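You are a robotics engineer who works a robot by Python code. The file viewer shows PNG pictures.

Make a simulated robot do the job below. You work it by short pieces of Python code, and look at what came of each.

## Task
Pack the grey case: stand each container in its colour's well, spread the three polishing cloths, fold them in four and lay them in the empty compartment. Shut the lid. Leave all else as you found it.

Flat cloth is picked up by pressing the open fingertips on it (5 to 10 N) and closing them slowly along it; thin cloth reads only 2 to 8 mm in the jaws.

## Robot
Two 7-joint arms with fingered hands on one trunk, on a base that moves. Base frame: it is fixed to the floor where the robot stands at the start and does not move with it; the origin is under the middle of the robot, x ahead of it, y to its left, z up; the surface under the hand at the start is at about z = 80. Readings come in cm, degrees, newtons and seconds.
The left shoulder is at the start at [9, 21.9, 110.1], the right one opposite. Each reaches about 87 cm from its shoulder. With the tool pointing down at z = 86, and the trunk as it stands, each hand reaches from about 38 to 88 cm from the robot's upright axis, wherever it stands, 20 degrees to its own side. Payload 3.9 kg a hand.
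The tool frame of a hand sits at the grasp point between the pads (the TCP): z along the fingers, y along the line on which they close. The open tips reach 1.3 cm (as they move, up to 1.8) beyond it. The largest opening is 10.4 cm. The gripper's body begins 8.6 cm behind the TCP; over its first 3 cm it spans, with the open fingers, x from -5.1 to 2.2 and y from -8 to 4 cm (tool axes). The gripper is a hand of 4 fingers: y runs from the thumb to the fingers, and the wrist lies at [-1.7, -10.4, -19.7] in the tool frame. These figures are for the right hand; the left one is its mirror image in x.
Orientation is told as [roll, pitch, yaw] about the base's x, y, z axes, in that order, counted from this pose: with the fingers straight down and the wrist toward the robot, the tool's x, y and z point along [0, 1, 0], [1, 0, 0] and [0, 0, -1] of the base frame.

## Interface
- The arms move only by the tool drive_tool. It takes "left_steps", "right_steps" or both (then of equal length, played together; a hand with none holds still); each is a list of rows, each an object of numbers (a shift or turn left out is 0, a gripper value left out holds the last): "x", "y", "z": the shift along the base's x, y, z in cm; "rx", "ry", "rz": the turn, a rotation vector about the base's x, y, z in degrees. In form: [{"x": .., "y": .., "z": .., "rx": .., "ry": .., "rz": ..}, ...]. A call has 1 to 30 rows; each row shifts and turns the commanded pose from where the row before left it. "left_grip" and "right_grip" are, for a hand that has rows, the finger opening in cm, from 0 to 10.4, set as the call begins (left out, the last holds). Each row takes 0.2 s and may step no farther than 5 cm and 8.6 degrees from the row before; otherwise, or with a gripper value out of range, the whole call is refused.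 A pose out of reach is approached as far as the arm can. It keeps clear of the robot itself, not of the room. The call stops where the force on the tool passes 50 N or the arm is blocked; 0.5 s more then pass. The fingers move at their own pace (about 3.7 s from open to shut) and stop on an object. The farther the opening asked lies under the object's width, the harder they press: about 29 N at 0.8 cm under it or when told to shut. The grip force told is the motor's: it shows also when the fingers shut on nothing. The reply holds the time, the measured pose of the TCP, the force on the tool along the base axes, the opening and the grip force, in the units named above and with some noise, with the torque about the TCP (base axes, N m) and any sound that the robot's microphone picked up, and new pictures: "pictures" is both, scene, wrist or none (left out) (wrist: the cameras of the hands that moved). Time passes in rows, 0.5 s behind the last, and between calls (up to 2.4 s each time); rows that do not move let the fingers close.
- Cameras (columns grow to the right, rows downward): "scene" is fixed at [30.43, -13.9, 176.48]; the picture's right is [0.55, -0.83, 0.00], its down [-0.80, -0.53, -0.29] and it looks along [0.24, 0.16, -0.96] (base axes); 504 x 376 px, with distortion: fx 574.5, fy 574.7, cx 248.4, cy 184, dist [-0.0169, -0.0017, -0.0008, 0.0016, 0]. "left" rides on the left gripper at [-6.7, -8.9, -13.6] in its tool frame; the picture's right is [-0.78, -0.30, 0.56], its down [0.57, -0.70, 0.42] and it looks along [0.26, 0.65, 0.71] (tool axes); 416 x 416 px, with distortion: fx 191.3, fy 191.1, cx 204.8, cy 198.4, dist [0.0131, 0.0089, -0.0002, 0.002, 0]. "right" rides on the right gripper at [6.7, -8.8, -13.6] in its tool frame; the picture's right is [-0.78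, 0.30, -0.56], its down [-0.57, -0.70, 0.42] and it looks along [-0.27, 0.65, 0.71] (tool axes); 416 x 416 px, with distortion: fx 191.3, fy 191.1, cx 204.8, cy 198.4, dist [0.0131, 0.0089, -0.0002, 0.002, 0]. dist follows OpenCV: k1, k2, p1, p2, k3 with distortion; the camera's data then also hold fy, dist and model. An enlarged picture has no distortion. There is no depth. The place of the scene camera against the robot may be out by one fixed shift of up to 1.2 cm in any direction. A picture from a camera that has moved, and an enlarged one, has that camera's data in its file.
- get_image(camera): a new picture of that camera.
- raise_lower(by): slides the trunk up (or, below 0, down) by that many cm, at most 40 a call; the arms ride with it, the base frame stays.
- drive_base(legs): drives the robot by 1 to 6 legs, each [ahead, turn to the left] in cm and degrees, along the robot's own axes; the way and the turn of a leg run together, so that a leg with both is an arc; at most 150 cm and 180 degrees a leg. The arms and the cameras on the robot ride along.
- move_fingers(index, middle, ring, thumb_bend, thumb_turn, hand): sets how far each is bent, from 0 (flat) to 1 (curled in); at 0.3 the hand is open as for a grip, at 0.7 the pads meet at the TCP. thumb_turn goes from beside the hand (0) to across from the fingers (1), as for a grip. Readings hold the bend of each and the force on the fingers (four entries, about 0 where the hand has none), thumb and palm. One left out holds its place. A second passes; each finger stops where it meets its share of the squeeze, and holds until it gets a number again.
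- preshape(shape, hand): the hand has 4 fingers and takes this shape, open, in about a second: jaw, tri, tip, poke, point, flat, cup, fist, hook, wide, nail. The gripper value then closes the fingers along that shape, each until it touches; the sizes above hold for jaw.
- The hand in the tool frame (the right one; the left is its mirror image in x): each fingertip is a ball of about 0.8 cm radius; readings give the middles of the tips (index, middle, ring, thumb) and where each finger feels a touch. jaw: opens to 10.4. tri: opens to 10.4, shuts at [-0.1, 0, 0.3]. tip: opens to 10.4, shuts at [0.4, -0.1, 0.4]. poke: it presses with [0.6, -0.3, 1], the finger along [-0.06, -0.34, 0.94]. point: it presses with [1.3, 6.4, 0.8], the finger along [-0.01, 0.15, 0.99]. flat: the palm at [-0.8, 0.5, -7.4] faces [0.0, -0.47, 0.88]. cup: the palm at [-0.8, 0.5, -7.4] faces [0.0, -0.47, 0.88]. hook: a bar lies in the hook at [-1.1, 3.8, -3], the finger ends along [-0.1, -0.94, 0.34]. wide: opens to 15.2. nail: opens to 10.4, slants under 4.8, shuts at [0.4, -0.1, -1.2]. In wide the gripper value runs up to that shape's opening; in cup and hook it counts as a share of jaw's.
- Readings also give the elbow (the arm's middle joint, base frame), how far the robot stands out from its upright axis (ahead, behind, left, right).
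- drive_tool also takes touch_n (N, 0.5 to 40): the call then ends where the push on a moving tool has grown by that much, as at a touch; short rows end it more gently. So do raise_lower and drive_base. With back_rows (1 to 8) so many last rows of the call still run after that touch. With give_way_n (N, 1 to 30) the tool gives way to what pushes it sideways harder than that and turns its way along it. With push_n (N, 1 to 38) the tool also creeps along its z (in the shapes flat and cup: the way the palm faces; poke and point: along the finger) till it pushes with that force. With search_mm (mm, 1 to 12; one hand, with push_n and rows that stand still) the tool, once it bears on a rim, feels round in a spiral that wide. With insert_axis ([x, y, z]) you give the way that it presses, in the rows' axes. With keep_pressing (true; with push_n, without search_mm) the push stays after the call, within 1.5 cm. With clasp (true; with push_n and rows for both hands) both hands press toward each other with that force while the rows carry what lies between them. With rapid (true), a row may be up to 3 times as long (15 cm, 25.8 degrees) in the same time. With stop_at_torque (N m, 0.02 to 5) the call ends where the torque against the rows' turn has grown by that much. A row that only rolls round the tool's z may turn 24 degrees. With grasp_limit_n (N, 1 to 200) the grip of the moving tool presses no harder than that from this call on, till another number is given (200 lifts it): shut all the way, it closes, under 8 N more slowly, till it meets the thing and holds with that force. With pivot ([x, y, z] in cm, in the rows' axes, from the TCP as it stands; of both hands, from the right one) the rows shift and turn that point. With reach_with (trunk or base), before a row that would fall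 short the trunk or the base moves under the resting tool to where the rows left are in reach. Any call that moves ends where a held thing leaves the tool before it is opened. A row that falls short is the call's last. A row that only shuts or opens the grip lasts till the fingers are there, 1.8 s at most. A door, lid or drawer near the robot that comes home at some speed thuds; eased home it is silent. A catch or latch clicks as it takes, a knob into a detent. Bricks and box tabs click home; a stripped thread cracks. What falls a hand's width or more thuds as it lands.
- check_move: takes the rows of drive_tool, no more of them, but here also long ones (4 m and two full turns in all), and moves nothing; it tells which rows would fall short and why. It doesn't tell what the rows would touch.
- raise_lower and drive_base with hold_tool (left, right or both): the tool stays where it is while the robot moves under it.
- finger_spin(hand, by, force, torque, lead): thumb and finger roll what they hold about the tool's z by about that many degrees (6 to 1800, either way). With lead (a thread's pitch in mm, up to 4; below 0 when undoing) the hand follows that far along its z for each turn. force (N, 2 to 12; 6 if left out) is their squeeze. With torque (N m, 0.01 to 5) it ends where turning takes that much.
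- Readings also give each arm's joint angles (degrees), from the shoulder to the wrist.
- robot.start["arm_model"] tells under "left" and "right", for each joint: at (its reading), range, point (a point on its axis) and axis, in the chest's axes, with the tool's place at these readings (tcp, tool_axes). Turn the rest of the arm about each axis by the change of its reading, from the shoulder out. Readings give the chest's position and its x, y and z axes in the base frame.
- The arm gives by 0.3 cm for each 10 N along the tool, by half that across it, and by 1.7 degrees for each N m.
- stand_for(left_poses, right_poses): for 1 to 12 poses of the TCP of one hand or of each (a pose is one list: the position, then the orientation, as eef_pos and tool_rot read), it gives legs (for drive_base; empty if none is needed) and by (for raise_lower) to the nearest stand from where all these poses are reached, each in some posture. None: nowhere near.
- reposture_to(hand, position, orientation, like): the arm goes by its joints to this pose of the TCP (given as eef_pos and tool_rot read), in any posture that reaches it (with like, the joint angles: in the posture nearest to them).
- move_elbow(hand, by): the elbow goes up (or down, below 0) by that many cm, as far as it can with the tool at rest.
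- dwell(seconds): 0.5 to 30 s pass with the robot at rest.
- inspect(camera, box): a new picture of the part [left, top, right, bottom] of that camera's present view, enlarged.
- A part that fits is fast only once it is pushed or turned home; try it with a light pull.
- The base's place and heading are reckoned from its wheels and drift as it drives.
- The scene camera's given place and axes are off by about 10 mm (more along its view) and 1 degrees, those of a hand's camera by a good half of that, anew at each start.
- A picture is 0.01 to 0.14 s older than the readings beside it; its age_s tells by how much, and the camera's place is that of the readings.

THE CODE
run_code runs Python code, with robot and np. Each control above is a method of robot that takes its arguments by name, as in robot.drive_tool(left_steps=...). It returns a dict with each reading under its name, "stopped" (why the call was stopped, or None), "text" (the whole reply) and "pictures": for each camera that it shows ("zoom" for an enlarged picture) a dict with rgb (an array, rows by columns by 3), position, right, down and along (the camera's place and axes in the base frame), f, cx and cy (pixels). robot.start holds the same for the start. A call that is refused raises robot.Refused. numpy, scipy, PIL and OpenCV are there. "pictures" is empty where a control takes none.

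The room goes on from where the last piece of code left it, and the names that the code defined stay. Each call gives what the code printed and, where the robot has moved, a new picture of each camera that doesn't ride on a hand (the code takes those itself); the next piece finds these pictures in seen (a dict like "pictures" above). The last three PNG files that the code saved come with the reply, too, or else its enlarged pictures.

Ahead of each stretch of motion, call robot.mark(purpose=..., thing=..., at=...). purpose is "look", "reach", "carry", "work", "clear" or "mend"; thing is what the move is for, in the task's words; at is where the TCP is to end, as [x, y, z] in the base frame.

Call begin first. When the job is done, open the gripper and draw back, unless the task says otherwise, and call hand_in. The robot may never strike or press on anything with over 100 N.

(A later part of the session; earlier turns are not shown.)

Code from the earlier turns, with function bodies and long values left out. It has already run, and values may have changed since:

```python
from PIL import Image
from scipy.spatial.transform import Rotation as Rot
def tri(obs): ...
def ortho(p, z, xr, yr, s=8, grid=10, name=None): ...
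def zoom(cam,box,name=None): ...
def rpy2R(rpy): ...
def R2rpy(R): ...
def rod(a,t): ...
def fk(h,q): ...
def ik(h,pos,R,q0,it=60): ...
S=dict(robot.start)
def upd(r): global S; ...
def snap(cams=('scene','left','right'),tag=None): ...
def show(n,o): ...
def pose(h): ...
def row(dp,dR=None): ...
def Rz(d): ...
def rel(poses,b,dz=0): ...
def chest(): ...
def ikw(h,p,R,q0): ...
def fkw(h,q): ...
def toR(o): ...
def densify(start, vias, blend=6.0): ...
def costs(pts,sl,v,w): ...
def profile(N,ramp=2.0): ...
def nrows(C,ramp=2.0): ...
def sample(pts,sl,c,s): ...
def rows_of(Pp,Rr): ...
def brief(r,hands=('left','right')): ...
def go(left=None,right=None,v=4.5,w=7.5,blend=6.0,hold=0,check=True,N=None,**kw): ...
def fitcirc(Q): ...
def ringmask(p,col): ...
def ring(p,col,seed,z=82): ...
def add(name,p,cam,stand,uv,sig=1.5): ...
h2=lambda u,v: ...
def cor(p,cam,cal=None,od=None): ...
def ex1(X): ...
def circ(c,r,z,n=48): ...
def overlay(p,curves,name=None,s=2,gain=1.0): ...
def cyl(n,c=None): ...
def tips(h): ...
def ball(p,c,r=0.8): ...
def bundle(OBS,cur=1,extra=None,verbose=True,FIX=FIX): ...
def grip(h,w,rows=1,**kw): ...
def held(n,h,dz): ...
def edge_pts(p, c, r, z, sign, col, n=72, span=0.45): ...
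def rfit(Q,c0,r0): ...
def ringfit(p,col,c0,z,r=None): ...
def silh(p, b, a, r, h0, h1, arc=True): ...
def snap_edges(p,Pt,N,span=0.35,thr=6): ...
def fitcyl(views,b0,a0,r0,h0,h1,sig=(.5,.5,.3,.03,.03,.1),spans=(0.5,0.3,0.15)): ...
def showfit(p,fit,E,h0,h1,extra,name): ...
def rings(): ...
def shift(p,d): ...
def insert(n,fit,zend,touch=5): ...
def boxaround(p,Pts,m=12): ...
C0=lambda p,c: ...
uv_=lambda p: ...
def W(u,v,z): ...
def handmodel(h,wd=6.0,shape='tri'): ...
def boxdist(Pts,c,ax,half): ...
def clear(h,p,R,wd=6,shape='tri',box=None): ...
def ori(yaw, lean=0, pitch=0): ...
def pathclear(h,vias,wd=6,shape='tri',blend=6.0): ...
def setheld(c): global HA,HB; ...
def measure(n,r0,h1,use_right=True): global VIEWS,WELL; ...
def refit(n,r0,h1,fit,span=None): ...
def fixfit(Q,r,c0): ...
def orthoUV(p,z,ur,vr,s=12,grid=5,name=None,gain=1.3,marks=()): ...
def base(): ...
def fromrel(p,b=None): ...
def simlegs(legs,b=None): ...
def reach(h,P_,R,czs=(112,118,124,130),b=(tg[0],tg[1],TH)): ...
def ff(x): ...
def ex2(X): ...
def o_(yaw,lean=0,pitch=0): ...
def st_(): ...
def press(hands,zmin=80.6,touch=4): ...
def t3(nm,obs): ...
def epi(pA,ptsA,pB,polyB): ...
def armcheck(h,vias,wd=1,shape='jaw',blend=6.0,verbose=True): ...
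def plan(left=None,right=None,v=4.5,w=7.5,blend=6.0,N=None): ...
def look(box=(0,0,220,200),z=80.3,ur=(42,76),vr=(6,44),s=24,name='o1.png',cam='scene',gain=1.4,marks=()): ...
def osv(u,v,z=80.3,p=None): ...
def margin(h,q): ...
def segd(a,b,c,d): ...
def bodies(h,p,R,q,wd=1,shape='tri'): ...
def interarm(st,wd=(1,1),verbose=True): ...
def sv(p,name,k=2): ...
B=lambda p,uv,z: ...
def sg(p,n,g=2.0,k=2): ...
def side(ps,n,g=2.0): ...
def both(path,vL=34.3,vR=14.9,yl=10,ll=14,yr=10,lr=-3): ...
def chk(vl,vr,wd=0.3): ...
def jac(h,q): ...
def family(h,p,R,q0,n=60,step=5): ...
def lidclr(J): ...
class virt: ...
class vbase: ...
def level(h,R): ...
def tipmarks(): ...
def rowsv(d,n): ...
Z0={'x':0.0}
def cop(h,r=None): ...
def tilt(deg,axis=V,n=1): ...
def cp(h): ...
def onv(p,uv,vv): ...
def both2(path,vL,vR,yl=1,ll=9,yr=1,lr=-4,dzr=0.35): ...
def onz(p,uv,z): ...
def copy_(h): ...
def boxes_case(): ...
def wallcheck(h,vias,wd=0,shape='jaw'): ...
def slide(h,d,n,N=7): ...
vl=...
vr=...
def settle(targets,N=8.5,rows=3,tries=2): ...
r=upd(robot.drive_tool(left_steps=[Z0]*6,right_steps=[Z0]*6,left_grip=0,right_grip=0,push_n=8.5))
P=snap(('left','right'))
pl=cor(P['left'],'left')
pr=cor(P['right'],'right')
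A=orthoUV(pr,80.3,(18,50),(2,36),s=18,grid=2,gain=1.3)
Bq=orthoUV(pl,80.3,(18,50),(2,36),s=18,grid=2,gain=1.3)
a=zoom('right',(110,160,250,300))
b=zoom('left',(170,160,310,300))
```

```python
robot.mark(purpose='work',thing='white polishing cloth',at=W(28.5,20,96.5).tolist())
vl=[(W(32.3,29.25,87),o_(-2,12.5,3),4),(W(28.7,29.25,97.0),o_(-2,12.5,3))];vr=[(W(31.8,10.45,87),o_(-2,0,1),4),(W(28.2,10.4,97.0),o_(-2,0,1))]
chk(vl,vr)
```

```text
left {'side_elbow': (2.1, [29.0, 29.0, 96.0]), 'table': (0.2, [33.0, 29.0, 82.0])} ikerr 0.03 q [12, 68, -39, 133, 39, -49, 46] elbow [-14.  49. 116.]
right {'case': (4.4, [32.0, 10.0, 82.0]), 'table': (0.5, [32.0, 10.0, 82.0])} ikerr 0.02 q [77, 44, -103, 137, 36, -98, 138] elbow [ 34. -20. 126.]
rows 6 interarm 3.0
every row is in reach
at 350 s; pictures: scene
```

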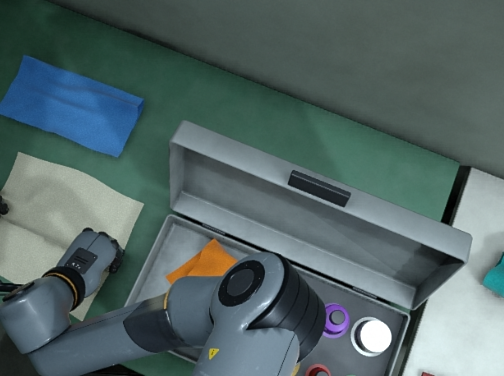

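```python
r=go(vl,vr,v=2.2);st_()
P=snap();sg(P['left'],'l.png',1.2);sg(P['right'],'r.png',1.3);c=zoom('scene',(0,200,160,330));sg(c,'z1.png',1.2);cc=cor(c,'scene')
```

```text
t 352.6 stopped: None
  left [22.92, 33.92, 96.46] [-12.5, -2.2, 8.3] F [-0.2, -1.6, -0.5] w 0.0 g 29.3 ff [0.1, 0.0, 0.1, 0.0, 0.0, 0.0] q [11, 68, -38, 134, 40, -50, 46]
  right [25.91, 15.16, 96.62] [0.0, -0.5, 8.0] F [0.2, 1.1, -0.2] w 0.0 g 29.3 ff [0.0, 0.0, 0.0, 0.0, 0.1, 0.0] q [77, 44, -102, 138, 37, -99, 139]
  > left joints allow a turn about the tool's z of: [220.0, -60.0]
  > right joints allow a turn about the tool's z of: [40.0, -280.0]
  > stops so far: 2
L [28.56 29.33 96.46] elbow [-14.55  49.56 116.31] | R [28.19 10.33 96.62] elbow [ 34.26 -20.09 126.29] chest 127.8
at 354 s; pictures: scene, l.png, r.png, z1.png
```

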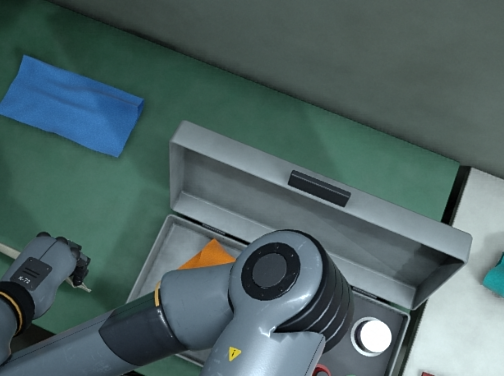

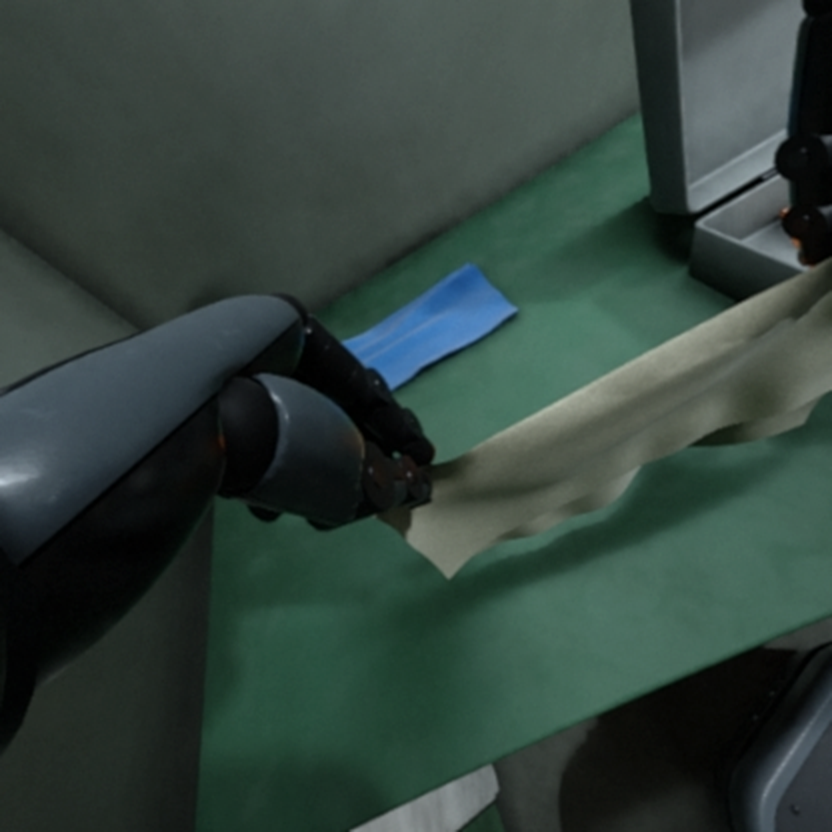

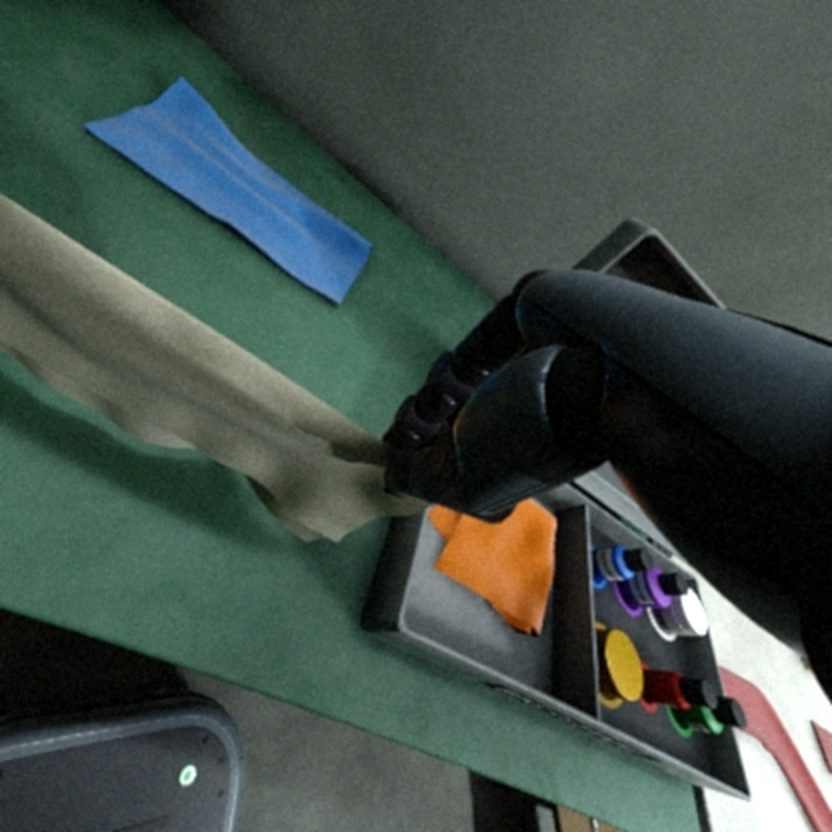

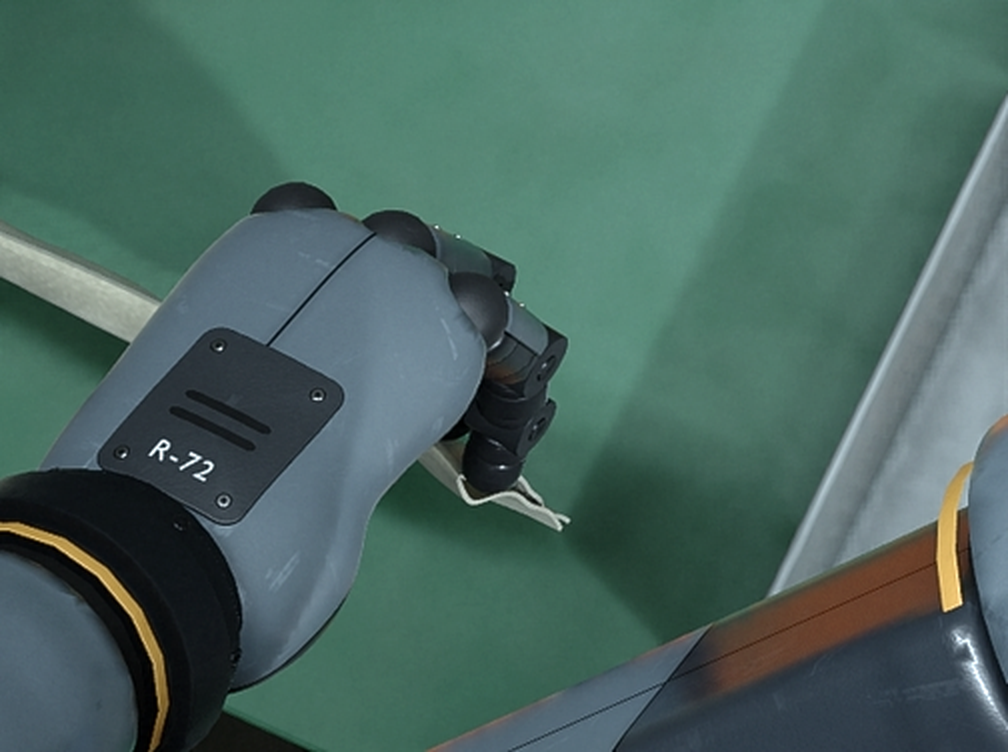

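```python
a=zoom('right',(90,205,210,325));b=zoom('left',(185,215,305,335));side([b,a],'z1.png',1.8);ca=cor(a,'right');cb=cor(b,'left')
c=zoom('scene',(60,265,105,305));sg(c,'z2.png',1.3);cc=cor(c,'scene')
b2=zoom('left',(300,160,416,276));sg(b2,'z3.png',1.8);cb2=cor(b2,'left')
```

```text
at 354 s; pictures: z1.png, z2.png, z3.png
```

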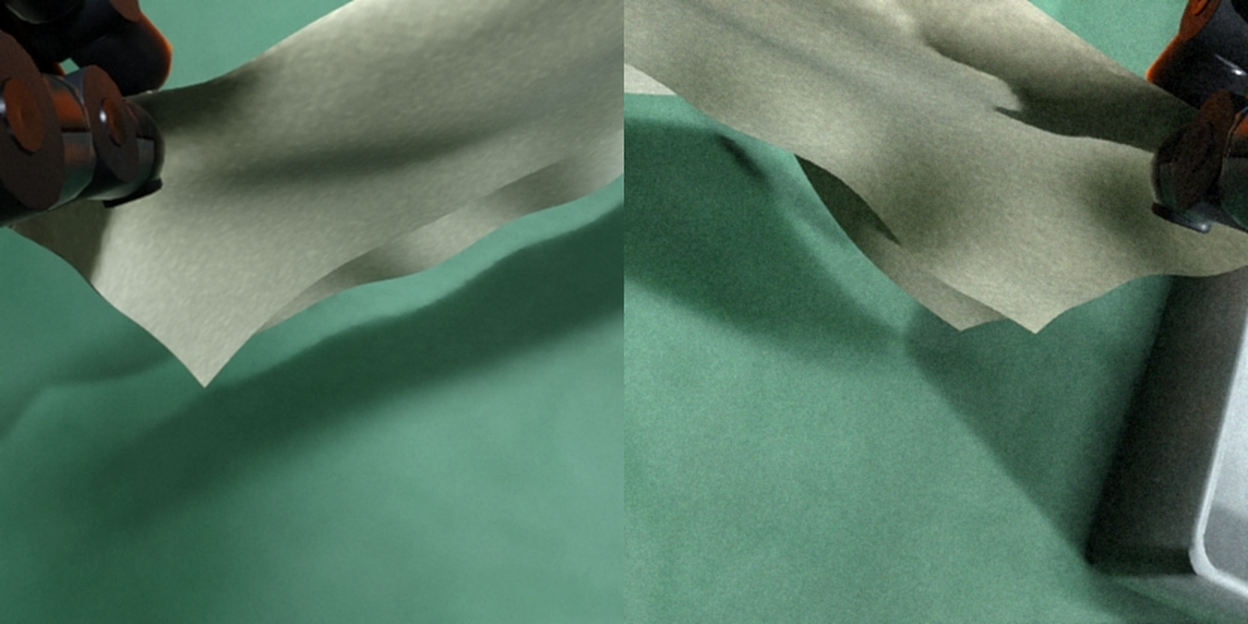

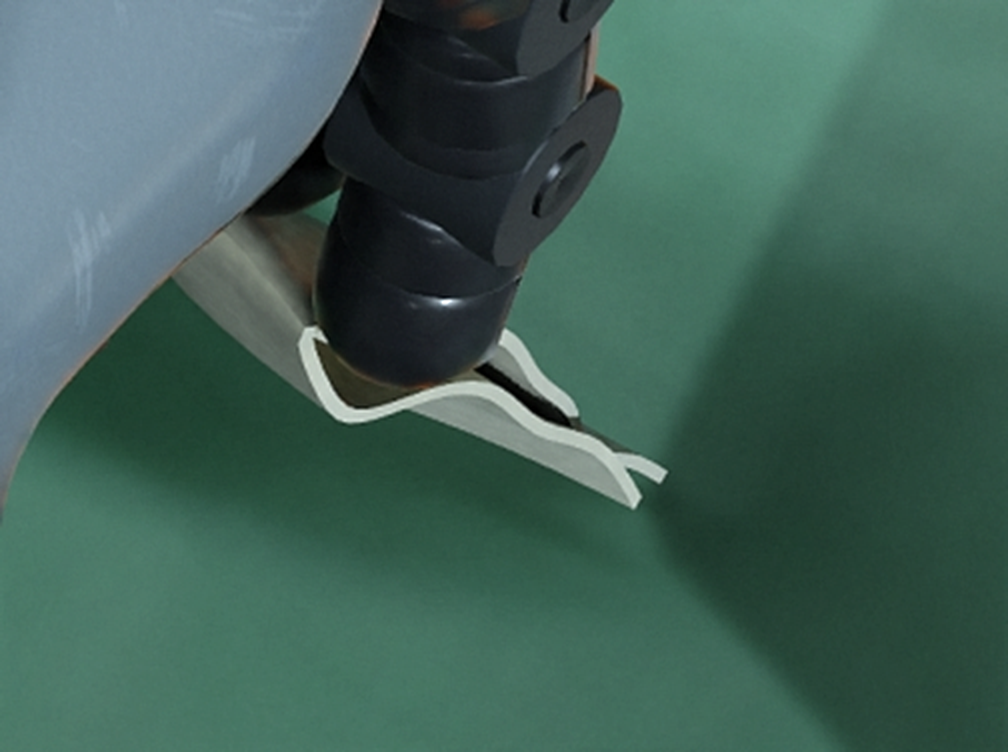

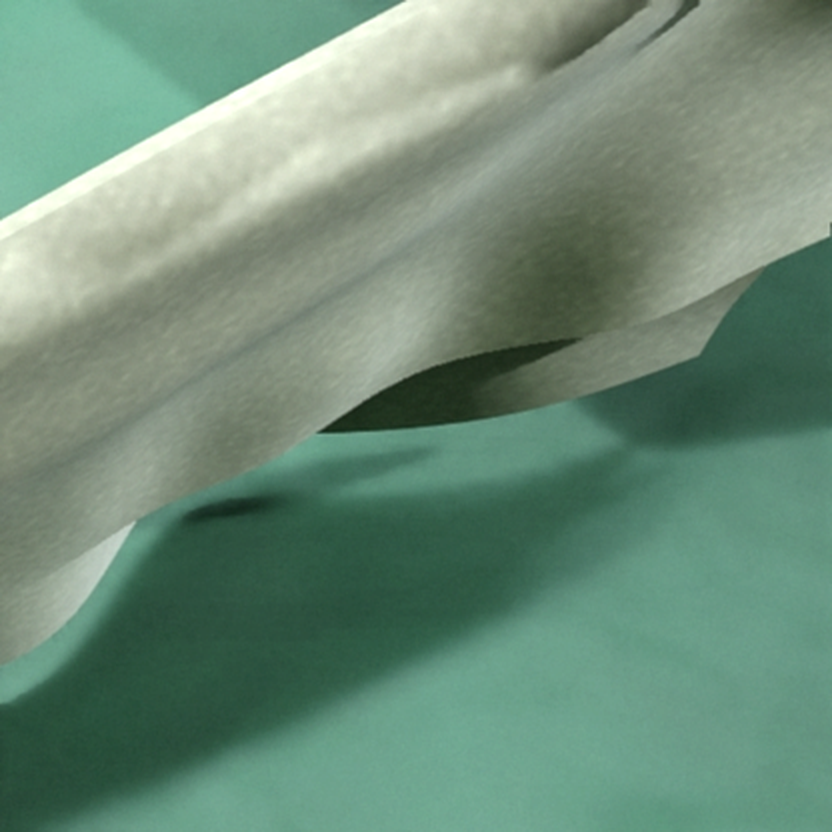

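```python
f15=lambda x,y:(x/1.5-.17,y/1.5-.17)
t3('near R',[(cc,h2(637,505)),(ca,f15(1036-624,333))]);t3('far R',[(cc,h2(665,477)),(ca,f15(961-624,331))]);t3('far R (stereo)',[(cb2,h2(700,354)),(ca,f15(961-624,331))])
print('near L',[onz(cb,f15(205,387),z) for z in (84,85,86,87)])
```

```text
near R [27.53  7.79 84.77] [0.03 0.03]
far R [27.79  8.64 81.35] [0. 0.]
far R (stereo) [26.48  9.96 85.91] [0.05 0.05]
near L [[27.7, 32.0, 84.0], [27.4, 31.8, 85.0], [27.0, 31.6, 86.0], [26.7, 31.3, 87.0]]
at 354 s; pictures: none, as the robot has not moved
```

```python
robot.mark(purpose='work',thing='white polishing cloth',at=W(40.6,19.8,82.8).tolist())
def both3(path,vL,vR,du=0.35,ll=12.5):
    return [(W(p[0]+du/2,vL,p[1]),o_(-2,ll,p[2]),p[3]) for p in path],[(W(p[0]-du/2,vR,p[1]+0.1),o_(-2,0,p[2]),p[3]) for p in path]
vl,vr=both3([(29.5,95.3,1,0.8),(33.3,93.6,0,0.6),(31.7,91.7,0,0.6),(34.2,89.4,1,1.5),(40.6,82.8,3,0)],29.3,10.35)
chk(vl,vr)
r=go(vl,vr,v=1.5);st_()
P=snap();pl=cor(P['left'],'left');pr=cor(P['right'],'right')
A=orthoUV(pr,80.4,(24,46),(2,36),s=18,grid=2,gain=1.3);Bq=orthoUV(pl,80.4,(24,46),(2,36),s=18,grid=2,gain=1.3)
Image.fromarray(np.hstack([np.asarray(Bq),np.asarray(A)])).save('o2.png');p=look(box=(0,140,210,330),ur=(24,46),vr=(2,36),s=26,gain=1.1)
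```

```text
left {'side_elbow': (1.9, [29.0, 29.0, 96.0]), 'table': (1.6, [41.0, 29.0, 83.0])} ikerr 0.03 q [26, 42, -52, 95, 36, -39, 35] elbow [ -4.  44. 108.]
right {'lid_hand': (4.1, [40.0, 10.0, 83.0]), 'case': (4.3, [40.0, 10.0, 83.0]), 'table': (1.8, [40.0, 10.0, 83.0])} ikerr 0.02 q [70, 40, -112, 107, 24, -75, 133] elbow [ 33. -20. 122.]
rows 7 interarm 3.1
every row is in reach
t 357.5 stopped: None
  left [34.94, 36.02, 82.76] [-12.5, -3.2, 8.4] F [-0.3, -2.8, -0.1] w 0.0 g 29.0 ff [0.0, 0.0, 0.0, 0.0, 0.0, 0.0] q [25, 42, -52, 94, 35, -38, 35]
  right [37.98, 17.35, 82.86] [-0.2, -2.8, 7.9] F [-0.8, 2.3, 0.0] w 0.0 g 28.7 ff [0.1, 0.0, 0.1, 0.0, 0.2, 0.1] q [70, 40, -112, 106, 24, -75, 133]
  > left joints allow a turn about the tool's z of: [20.0, -50.0]
  > right joints allow a turn about the tool's z of: [80.0, -360.0]
  > stops so far: 2
L [40.77 29.26 82.76] elbow [ -3.98  43.28 108.21] | R [40.45 10.35 82.86] elbow [ 33.35 -19.63 121.41] chest 127.9
at 357 s; pictures: scene, o2.png, o1.png
```

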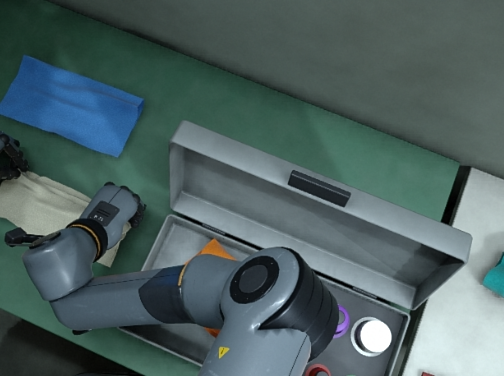

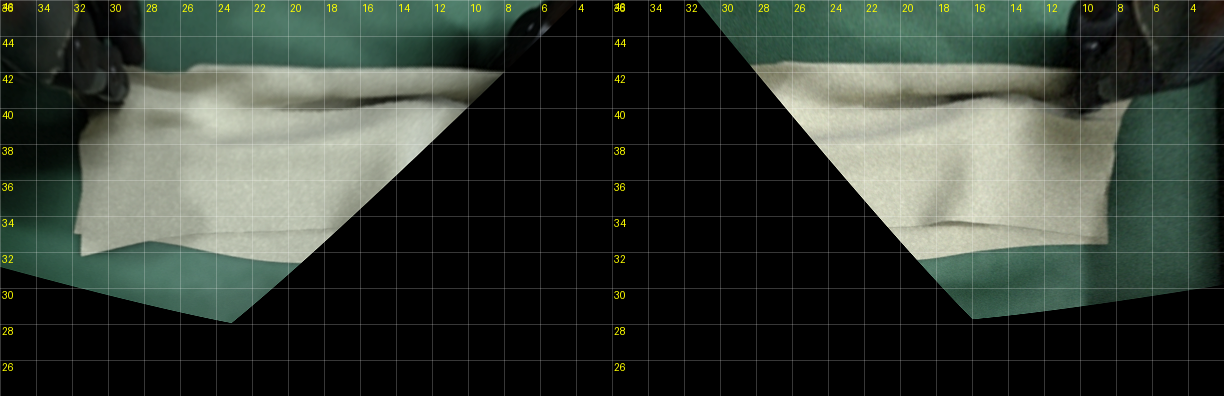

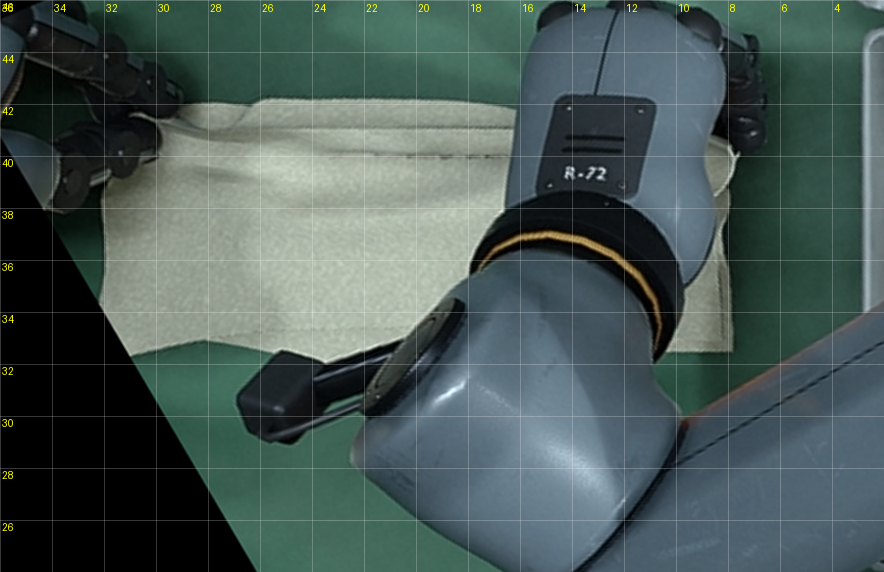

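```python
robot.mark(purpose='work',thing='white polishing cloth',at=W(41.9,19.8,82.7).tolist())
r=go([(W(41.8,29.25,82.6),o_(-2,12.5,3))],[(W(42.1,10.35,82.8),o_(-2,0,3))],N=3)
robot.mark(purpose='clear',thing='white polishing cloth',at=W(42.9,19.8,84.6).tolist())
vl=[(W(42.8,29.25,84.4),o_(-2,12.5,3))];vr=[(W(43.0,10.5,84.7),o_(-2,0,3))];chk(vl,vr,4.5)
r=go(vl,vr,N=7,hold=1,left_grip=4.5,right_grip=4.5);st_()
P=snap();pl=cor(P['left'],'left');pr=cor(P['right'],'right')
A=orthoUV(pr,80.4,(26,48),(2,36),s=18,grid=2,gain=1.3);Bq=orthoUV(pl,80.4,(26,48),(2,36),s=18,grid=2,gain=1.3)
Image.fromarray(np.hstack([np.asarray(Bq),np.asarray(A)])).save('o2.png');p=look(box=(0,130,210,320),ur=(26,48),vr=(2,36),s=26,gain=1.1)
```

```text
t 358.5 stopped: None
  left [35.92, 36.19, 82.57] [-12.5, -3.3, 7.9] F [-0.2, -1.8, -0.2] w 0.0 g 28.6 ff [0.1, 0.0, 0.0, 0.0, 0.1, 0.1] q [27, 41, -52, 92, 37, -38, 34]
  right [39.51, 17.7, 82.76] [0.0, -3.3, 8.4] F [-0.7, 1.4, -0.3] w 0.0 g 28.5 ff [0.0, 0.1, 0.0, 0.0, 0.0, 0.0] q [70, 40, -111, 104, 24, -73, 132]
  > left joints allow a turn about the tool's z of: [20.0, -50.0]
  > right joints allow a turn about the tool's z of: [90.0, -360.0]
  > stops so far: 2
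left {'table': (1.2, [42.0, 29.0, 83.0])} ikerr 0.0 q [29, 41, -52, 92, 39, -40, 34] elbow [ -2.  43. 109.]
right {'lid_hand': (3.8, [43.0, 10.0, 85.0]), 'case': (4.7, [42.0, 10.0, 83.0]), 'table': (1.4, [42.0, 10.0, 83.0])} ikerr 0.0 q [71, 42, -110, 106, 26, -73, 130] elbow [ 34. -20. 123.]
rows 2 interarm 2.9
every row is in reach
t 360.5 stopped: None
  left [37.01, 36.4, 84.42] [-12.7, -2.7, 8.4] F [-0.9, -0.2, -0.5] w 4.56 g 0.2 ff [0.1, 0.0, 0.1, 0.1, 0.0, 0.1] q [29, 41, -52, 92, 39, -40, 34]
  right [40.49, 17.84, 84.68] [0.0, -3.3, 8.4] F [0.2, -0.9, -0.1] w 4.45 g 0.1 ff [0.1, 0.0, 0.0, 0.1, 0.0, 0.1] q [72, 42, -111, 106, 26, -73, 130]
  > left joints allow a turn about the tool's z of: [90.0, -50.0]
  > right joints allow a turn about the tool's z of: [80.0, -360.0]
  > stops so far: 2
L [42.87 29.27 84.42] elbow [ -1.97  43.24 108.99] | R [43.01 10.39 84.68] elbow [ 33.67 -20.07 123.03] chest 127.9
at 361 s; pictures: scene, o2.png, o1.png
```

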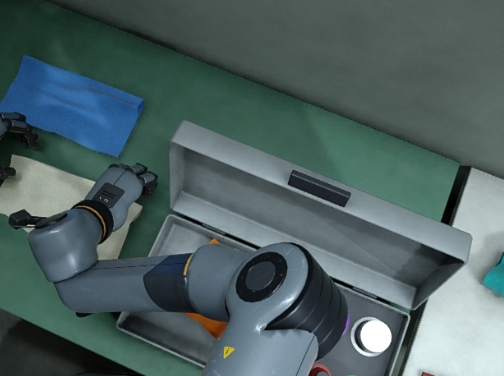

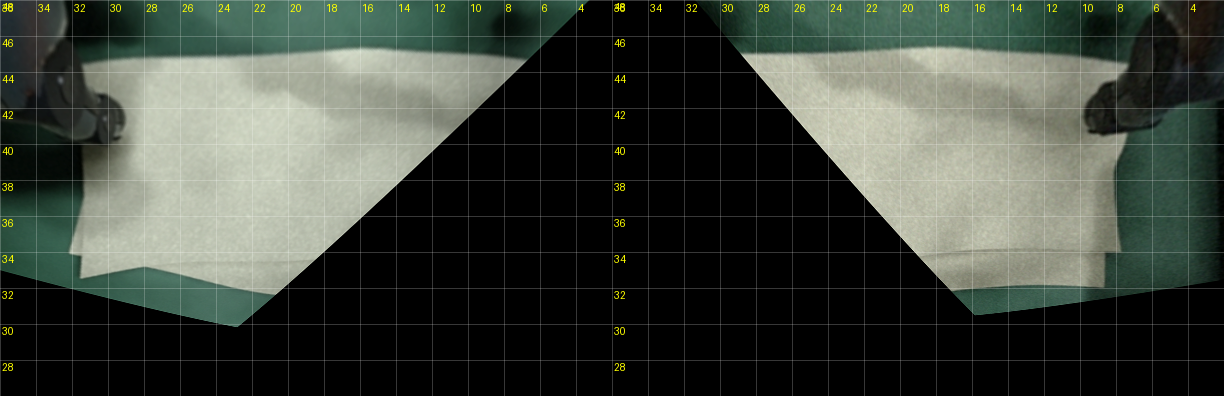

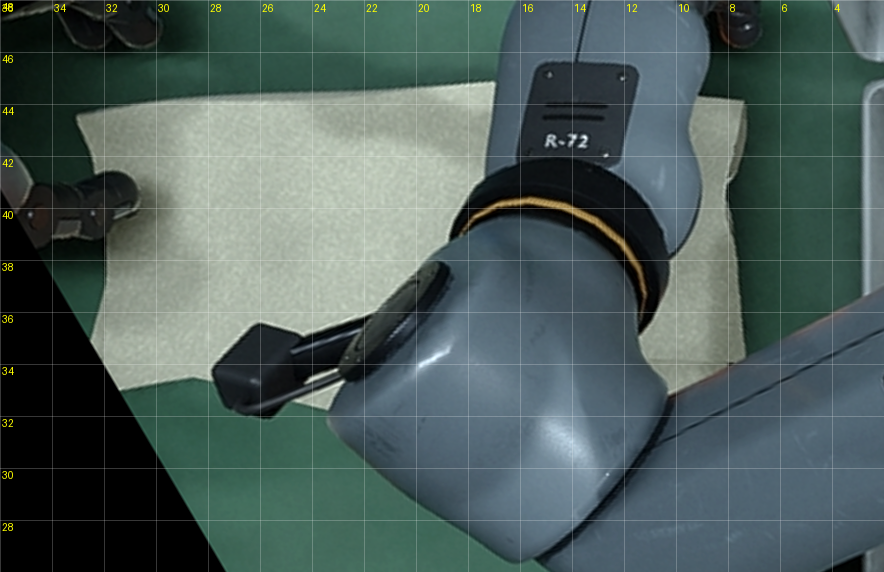

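```python
vl=[(W(41,27.5,87),o_(-25,8,2),3),(W(38.2,21,86.5),o_(-75,2,1),3),(W(37.7,19.3,83.2),o_(-90,0,0.8))]
vr=[(W(39.5,8,90),o_(2,2,2),3),(W(35,0,91),o_(6,6,1),3),(W(33.5,-4,90.5),o_(8,8,0))]
chk(vl,vr,3);wallcheck('right',vr,4.5)
ex=[(W(37.7,19.3,95),o_(-90,0,0),3),(W(34,3.5,94),o_(-90,0,0),3),(W(34,-4,92),o_(-90,0,-3),3),(W(34,-11.5,85),o_(-90,0,-8))]
armcheck('left',vl+ex,0.3,'tri');wallcheck('left',vl+ex,3,'tri')
```

```text
left {'side_elbow': (5.6, [40.0, 26.0, 87.0]), 'table': (2.0, [38.0, 19.0, 83.0])} ikerr 0.03 q [50, 33, -63, 79, 96, -63, -70] elbow [  8.  41. 114.]
right {'lid_hand': (2.9, [40.0, 8.0, 89.0]), 'case': (3.2, [34.0, -4.0, 91.0]), 'table': (3.3, [43.0, 10.0, 85.0])} ikerr 0.02 q [75, 70, -123, 140, 13, -78, 123] elbow [ 30. -32. 129.]
rows 14 interarm 3.1
every row is in reach
{'left': (3.6, [38.1, 5.6, 90.3]), 'front': (6.4, [33.5, -4.0, 90.5]), 'rear': (3.7, [40.6, 8.7, 88.3]), 'div': (12.0, [33.5, -4.0, 90.5]), 'cont': (12.8, [33.5, -4.0, 90.5])}
left {'lid_hand': (7.1, [34.0, -11.0, 85.0]), 'side_elbow': (5.6, [40.0, 26.0, 87.0]), 'case': (-2.1, [34.0, -11.0, 85.0]), 'table': (3.0, [43.0, 29.0, 84.0])} ikerr 0.03 q [62, -2, -81, 73, 73, -55, -28] elbow [ 15.  24. 114.]
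{'left': (5.3, [34.0, -4.8, 91.1]), 'front': (7.2, [34.0, -11.1, 85.3]), 'rear': (7.5, [34.0, -11.1, 85.3]), 'div': (3.2, [34.0, -11.1, 85.3]), 'cont': (4.1, [34.0, -11.1, 85.3])}
at 361 s; pictures: scene
```

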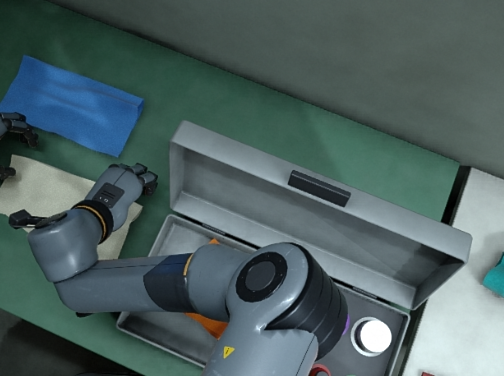

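```python
robot.mark(purpose='reach',thing='white polishing cloth',at=W(37.7,19.3,83.2).tolist())
vr=[(W(39.5,8,90),o_(2,2,2),3),(W(35.8,1,90.5),o_(6,6,1),3),(W(34.5,-3.5,89.5),o_(8,8,0))]
wallcheck('right',vr,4.5)
r=go(vl,vr,w=8,left_grip=2.8);st_()
P=snap();pl=cor(P['left'],'left');pr=cor(P['right'],'right')
orthoUV(pl,80.5,(26,48),(2,36),s=24,grid=2,gain=1.3,name='o3.png',marks=tipmarks());p=look(box=(0,130,210,320),ur=(26,48),vr=(2,36),s=24,gain=1.1,marks=tipmarks());sg(P['right'],'r.png',1.3)
print(level('left',pose('left')[1]))
```

```text
{'left': (2.9, [35.1, -1.4, 90.0]), 'front': (6.7, [34.5, -3.4, 89.5]), 'rear': (3.7, [40.6, 8.7, 88.3]), 'div': (12.1, [34.5, -3.4, 89.5]), 'cont': (13.2, [34.5, -3.4, 89.5])}
t 363.8 stopped: None
  left [33.64, 25.58, 83.18] [0.3, -0.6, -79.9] F [-0.4, -0.2, -0.7] w 2.77 g 0.1 ff [0.0, 0.0, 0.1, 0.1, 0.0, 0.0] q [50, 34, -64, 80, 96, -62, -70]
  right [34.58, 2.64, 89.53] [-7.8, 0.5, 18.1] F [0.1, -0.2, 0.4] w 4.45 g 0.0 ff [0.0, 0.0, 0.1, 0.1, 0.0, 0.0] q [76, 68, -123, 137, 14, -76, 123]
  > left joints allow a turn about the tool's z of: [120.0, -180.0]
  > right joints allow a turn about the tool's z of: [60.0, -80.0]
  > stops so far: 2
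L [37.64 19.22 83.18] elbow [  7.56  40.91 113.81] | R [34.5  -3.53 89.53] elbow [ 30.95 -31.78 129.29] chest 128.0
[[-0.89, -2.18, -0.41], [1.05, -2.14, -0.34], [2.92, 0.78, 5.38], [-0.1, 2.17, -0.25]]
at 364 s; pictures: scene, o3.png, o1.png, r.png
```

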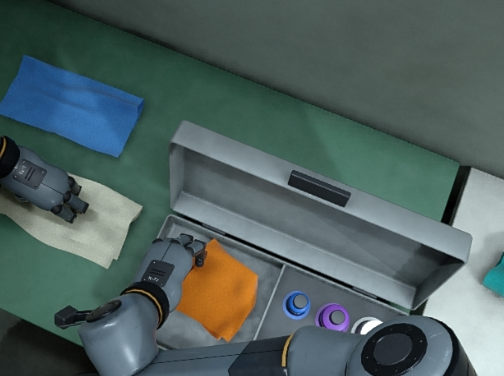

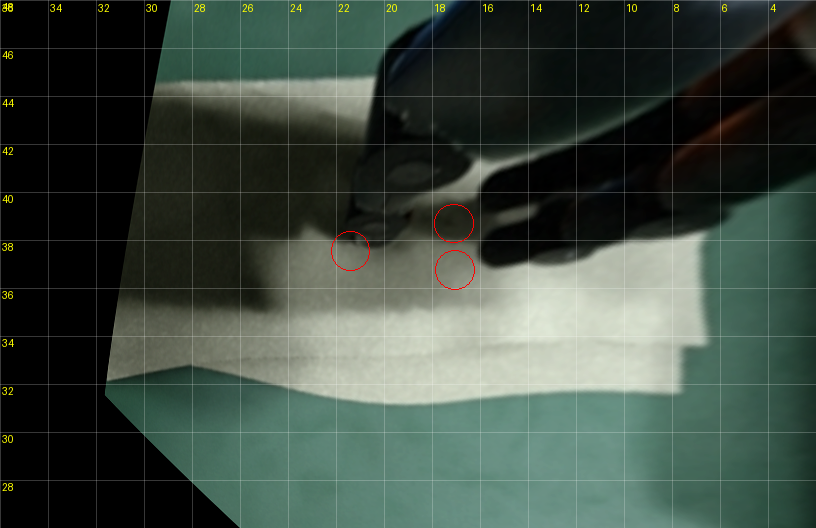

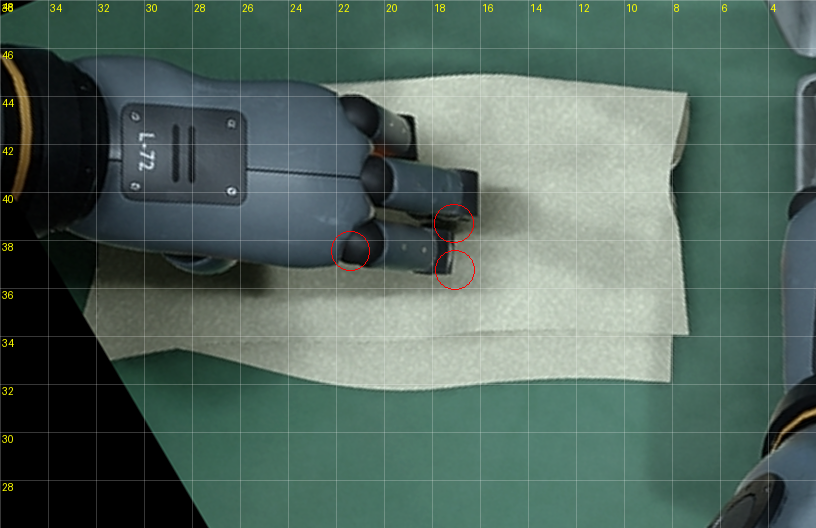

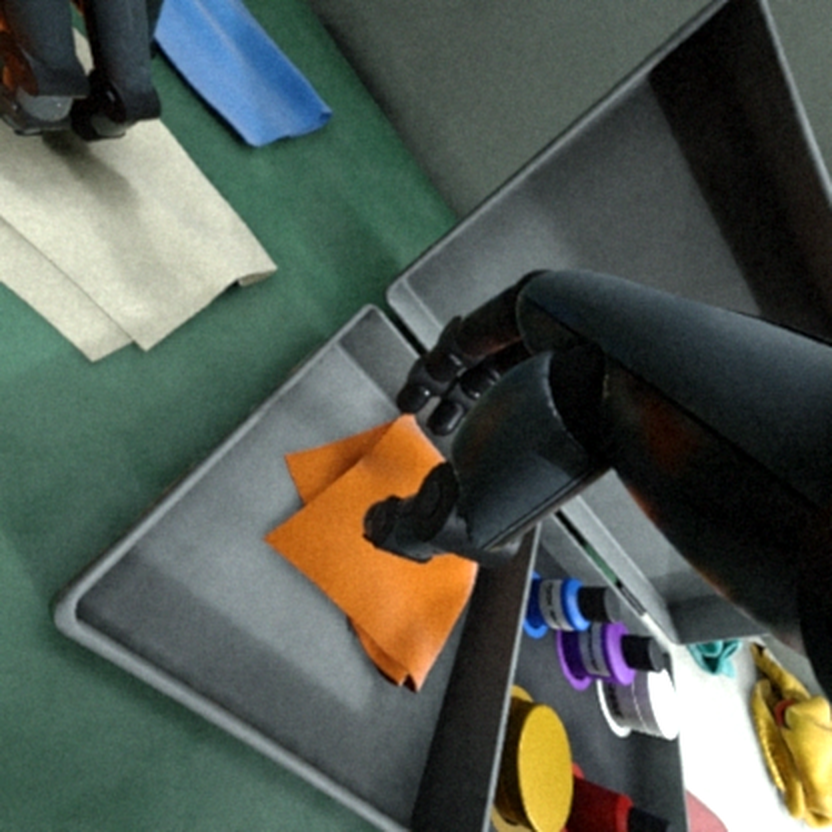

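```python
robot.mark(purpose='work',thing='white polishing cloth',at=W(37.7,19.3,81.8).tolist())
r=settle({'left':(W(37.7,19.3,82.1),o_(-90,0.8,1.6))},N=9)
print(S['left_fingertips'])
```

```text
stopped None
{'left': ([10.9, -2.6], -1.38, [-0.6, -1.3, -79.7], [37.71, 19.36, 81.51])}
{'left': ([8.1, -1.2], -0.68, [-0.8, -0.6, -79.7], [37.72, 19.35, 81.47])}
{'left': ([8.0, 0.8], 0.23, [-0.9, -0.4, -79.7], [37.73, 19.31, 81.46])}
[[-0.91, 2.08, 0.43], [1.05, 2.13, 0.37], [2.95, -0.73, -5.37], [0.16, -2.3, 0.3]]
at 367 s; pictures: scene
```

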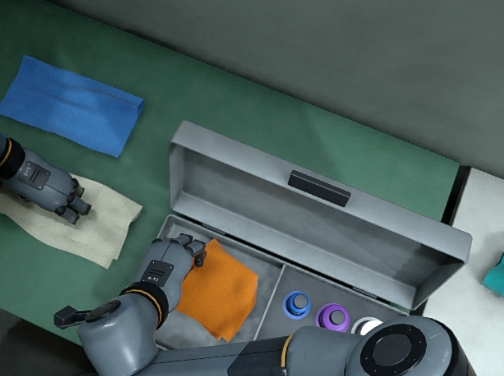

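```python
r=upd(robot.drive_tool(left_steps=[Z0]*6,left_grip=0,push_n=8.5));brief(r,['left']);print(S['left_fingertips'])
P=snap();pl=cor(P['left'],'left');A=orthoUV(pl,80.5,(26,48),(2,36),s=18,grid=2,gain=1.3);a=zoom('right',(0,0,170,200));sg(a,'z1.png',1.3)
r=go(left=[(W(37.7,19.3,86.2),o_(-90,0.8,0.5))],v=1.5);st_()
P=snap();pl=cor(P['left'],'left');Bq=orthoUV(pl,80.5,(26,48),(2,36),s=18,grid=2,gain=1.3)
Image.fromarray(np.hstack([np.asarray(A),np.asarray(Bq)])).save('o2.png');sg(P['left'],'l.png',1.3)
```

```text
t 370.0 stopped: None
  left [33.74, 25.73, 81.5] [-0.9, -0.2, -79.6] F [-0.2, 0.5, 8.0] w 0.0 g 28.6 ff [0.1, 0.1, 0.0, 0.0, 0.0, 0.1] q [50, 31, -64, 75, 96, -63, -72]
  > left joints allow a turn about the tool's z of: [60.0, -170.0]
  > stops so far: 2
[[-0.7, 0.5, 0.37], [1.21, 0.34, 0.42], [2.98, -0.57, -6.45], [0.1, -1.08, 0.25]]
t 371.4 stopped: None
  left [33.68, 25.69, 85.71] [-0.8, -0.7, -80.1] F [-0.5, 0.2, -0.4] w 0.0 g 29.2 ff [0.1, 0.0, 0.0, 0.0, 0.0, 0.0] q [51, 35, -62, 82, 97, -65, -67]
  > left joints allow a turn about the tool's z of: [120.0, -190.0]
  > stops so far: 2
L [37.7  19.32 85.71] elbow [  7.67  41.5  114.5 ] | R [34.53 -3.47 89.58] elbow [ 30.97 -31.71 129.3 ] chest 128.0
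at 371 s; pictures: scene, z1.png, o2.png, l.png
```

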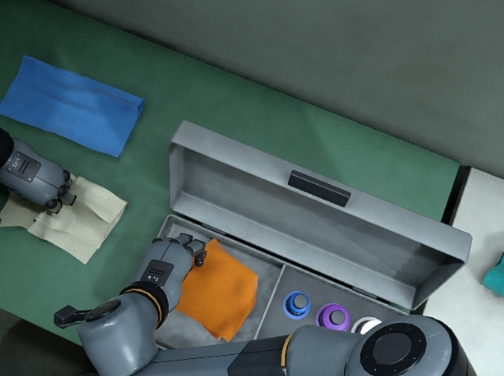

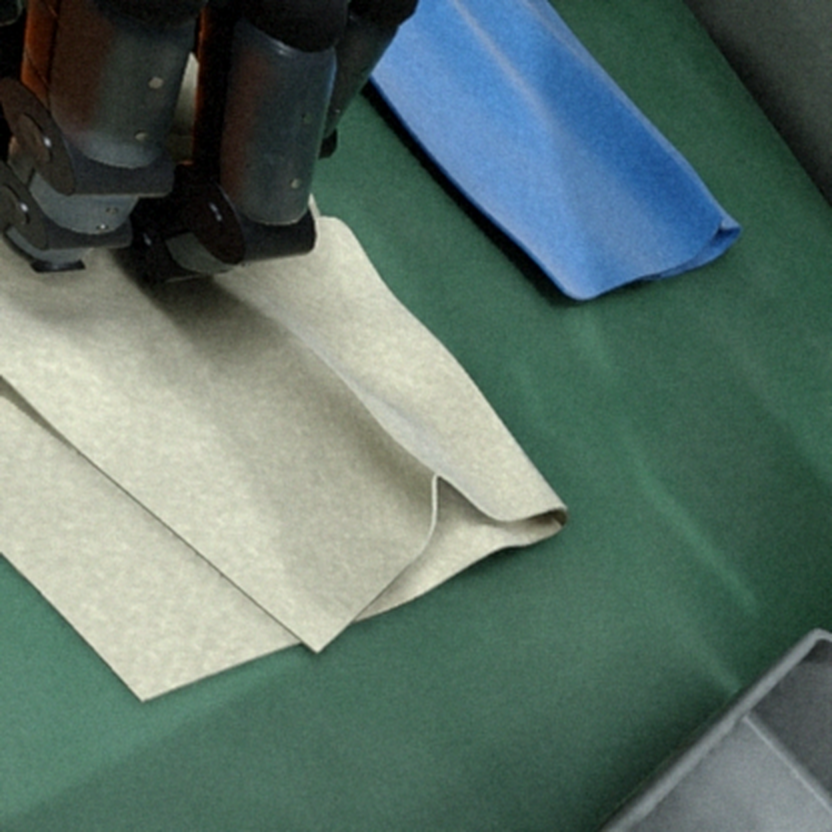

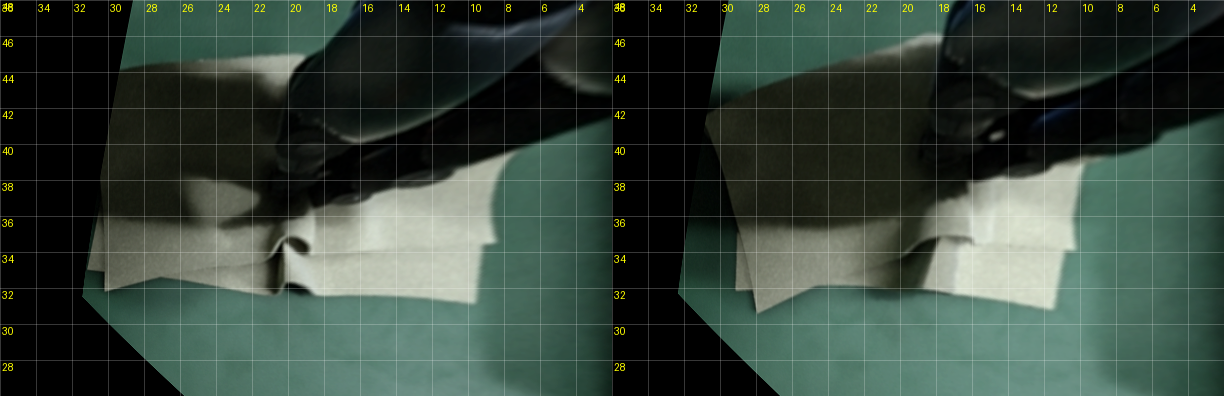

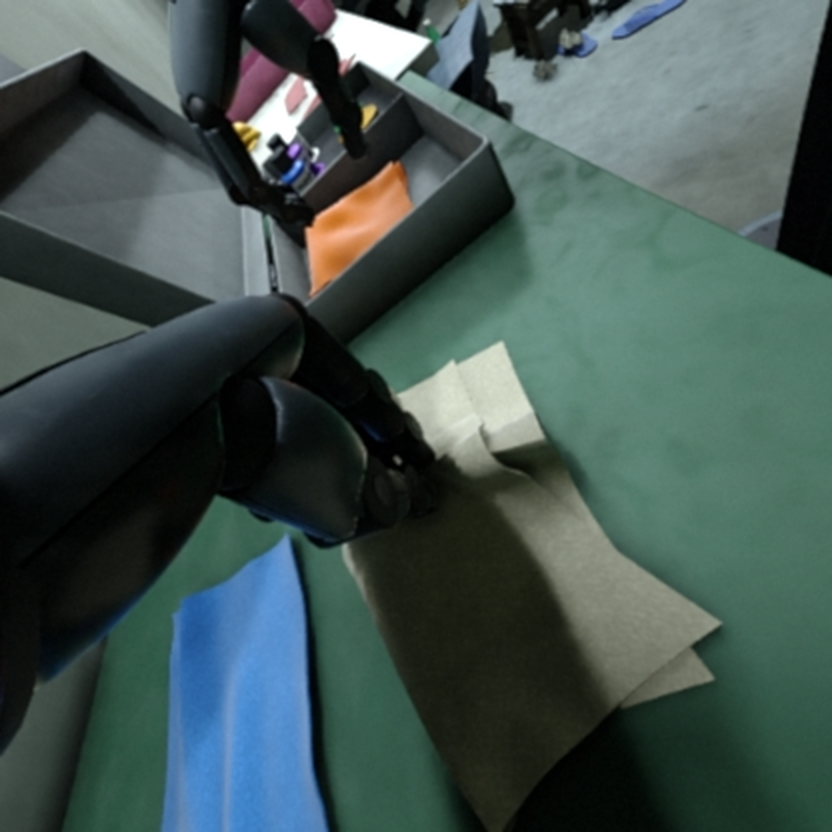

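```python
robot.mark(purpose='work',thing='white polishing cloth',at=W(37,17.5,96).tolist())
r=go(left=[(W(37.6,19.2,93),o_(-90,0.8,0.5),2),(W(36.5,17.5,96),o_(-90,0,0))],v=2.2);st_()
P=snap();sg(P['left'],'l.png',1.3);a=zoom('right',(60,0,180,100));sg(a,'z1.png',1.5);sg(zoom('scene',(0,130,170,290)),'z2.png',1.1)
```

```text
t 373.2 stopped: None
  left [32.79, 23.68, 95.97] [-0.4, 0.1, -79.6] F [-0.4, 0.1, -0.5] w 0.0 g 28.9 ff [0.0, 0.0, 0.0, 0.1, 0.0, 0.0] q [56, 43, -59, 99, 98, -69, -53]
  > left joints allow a turn about the tool's z of: [140.0, -150.0]
  > stops so far: 2
L [36.47 17.5  95.97] elbow [  7.15  44.33 118.4 ] | R [34.53 -3.45 89.56] elbow [ 30.97 -31.71 129.3 ] chest 128.0
at 375 s; pictures: scene, l.png, z1.png, z2.png
```

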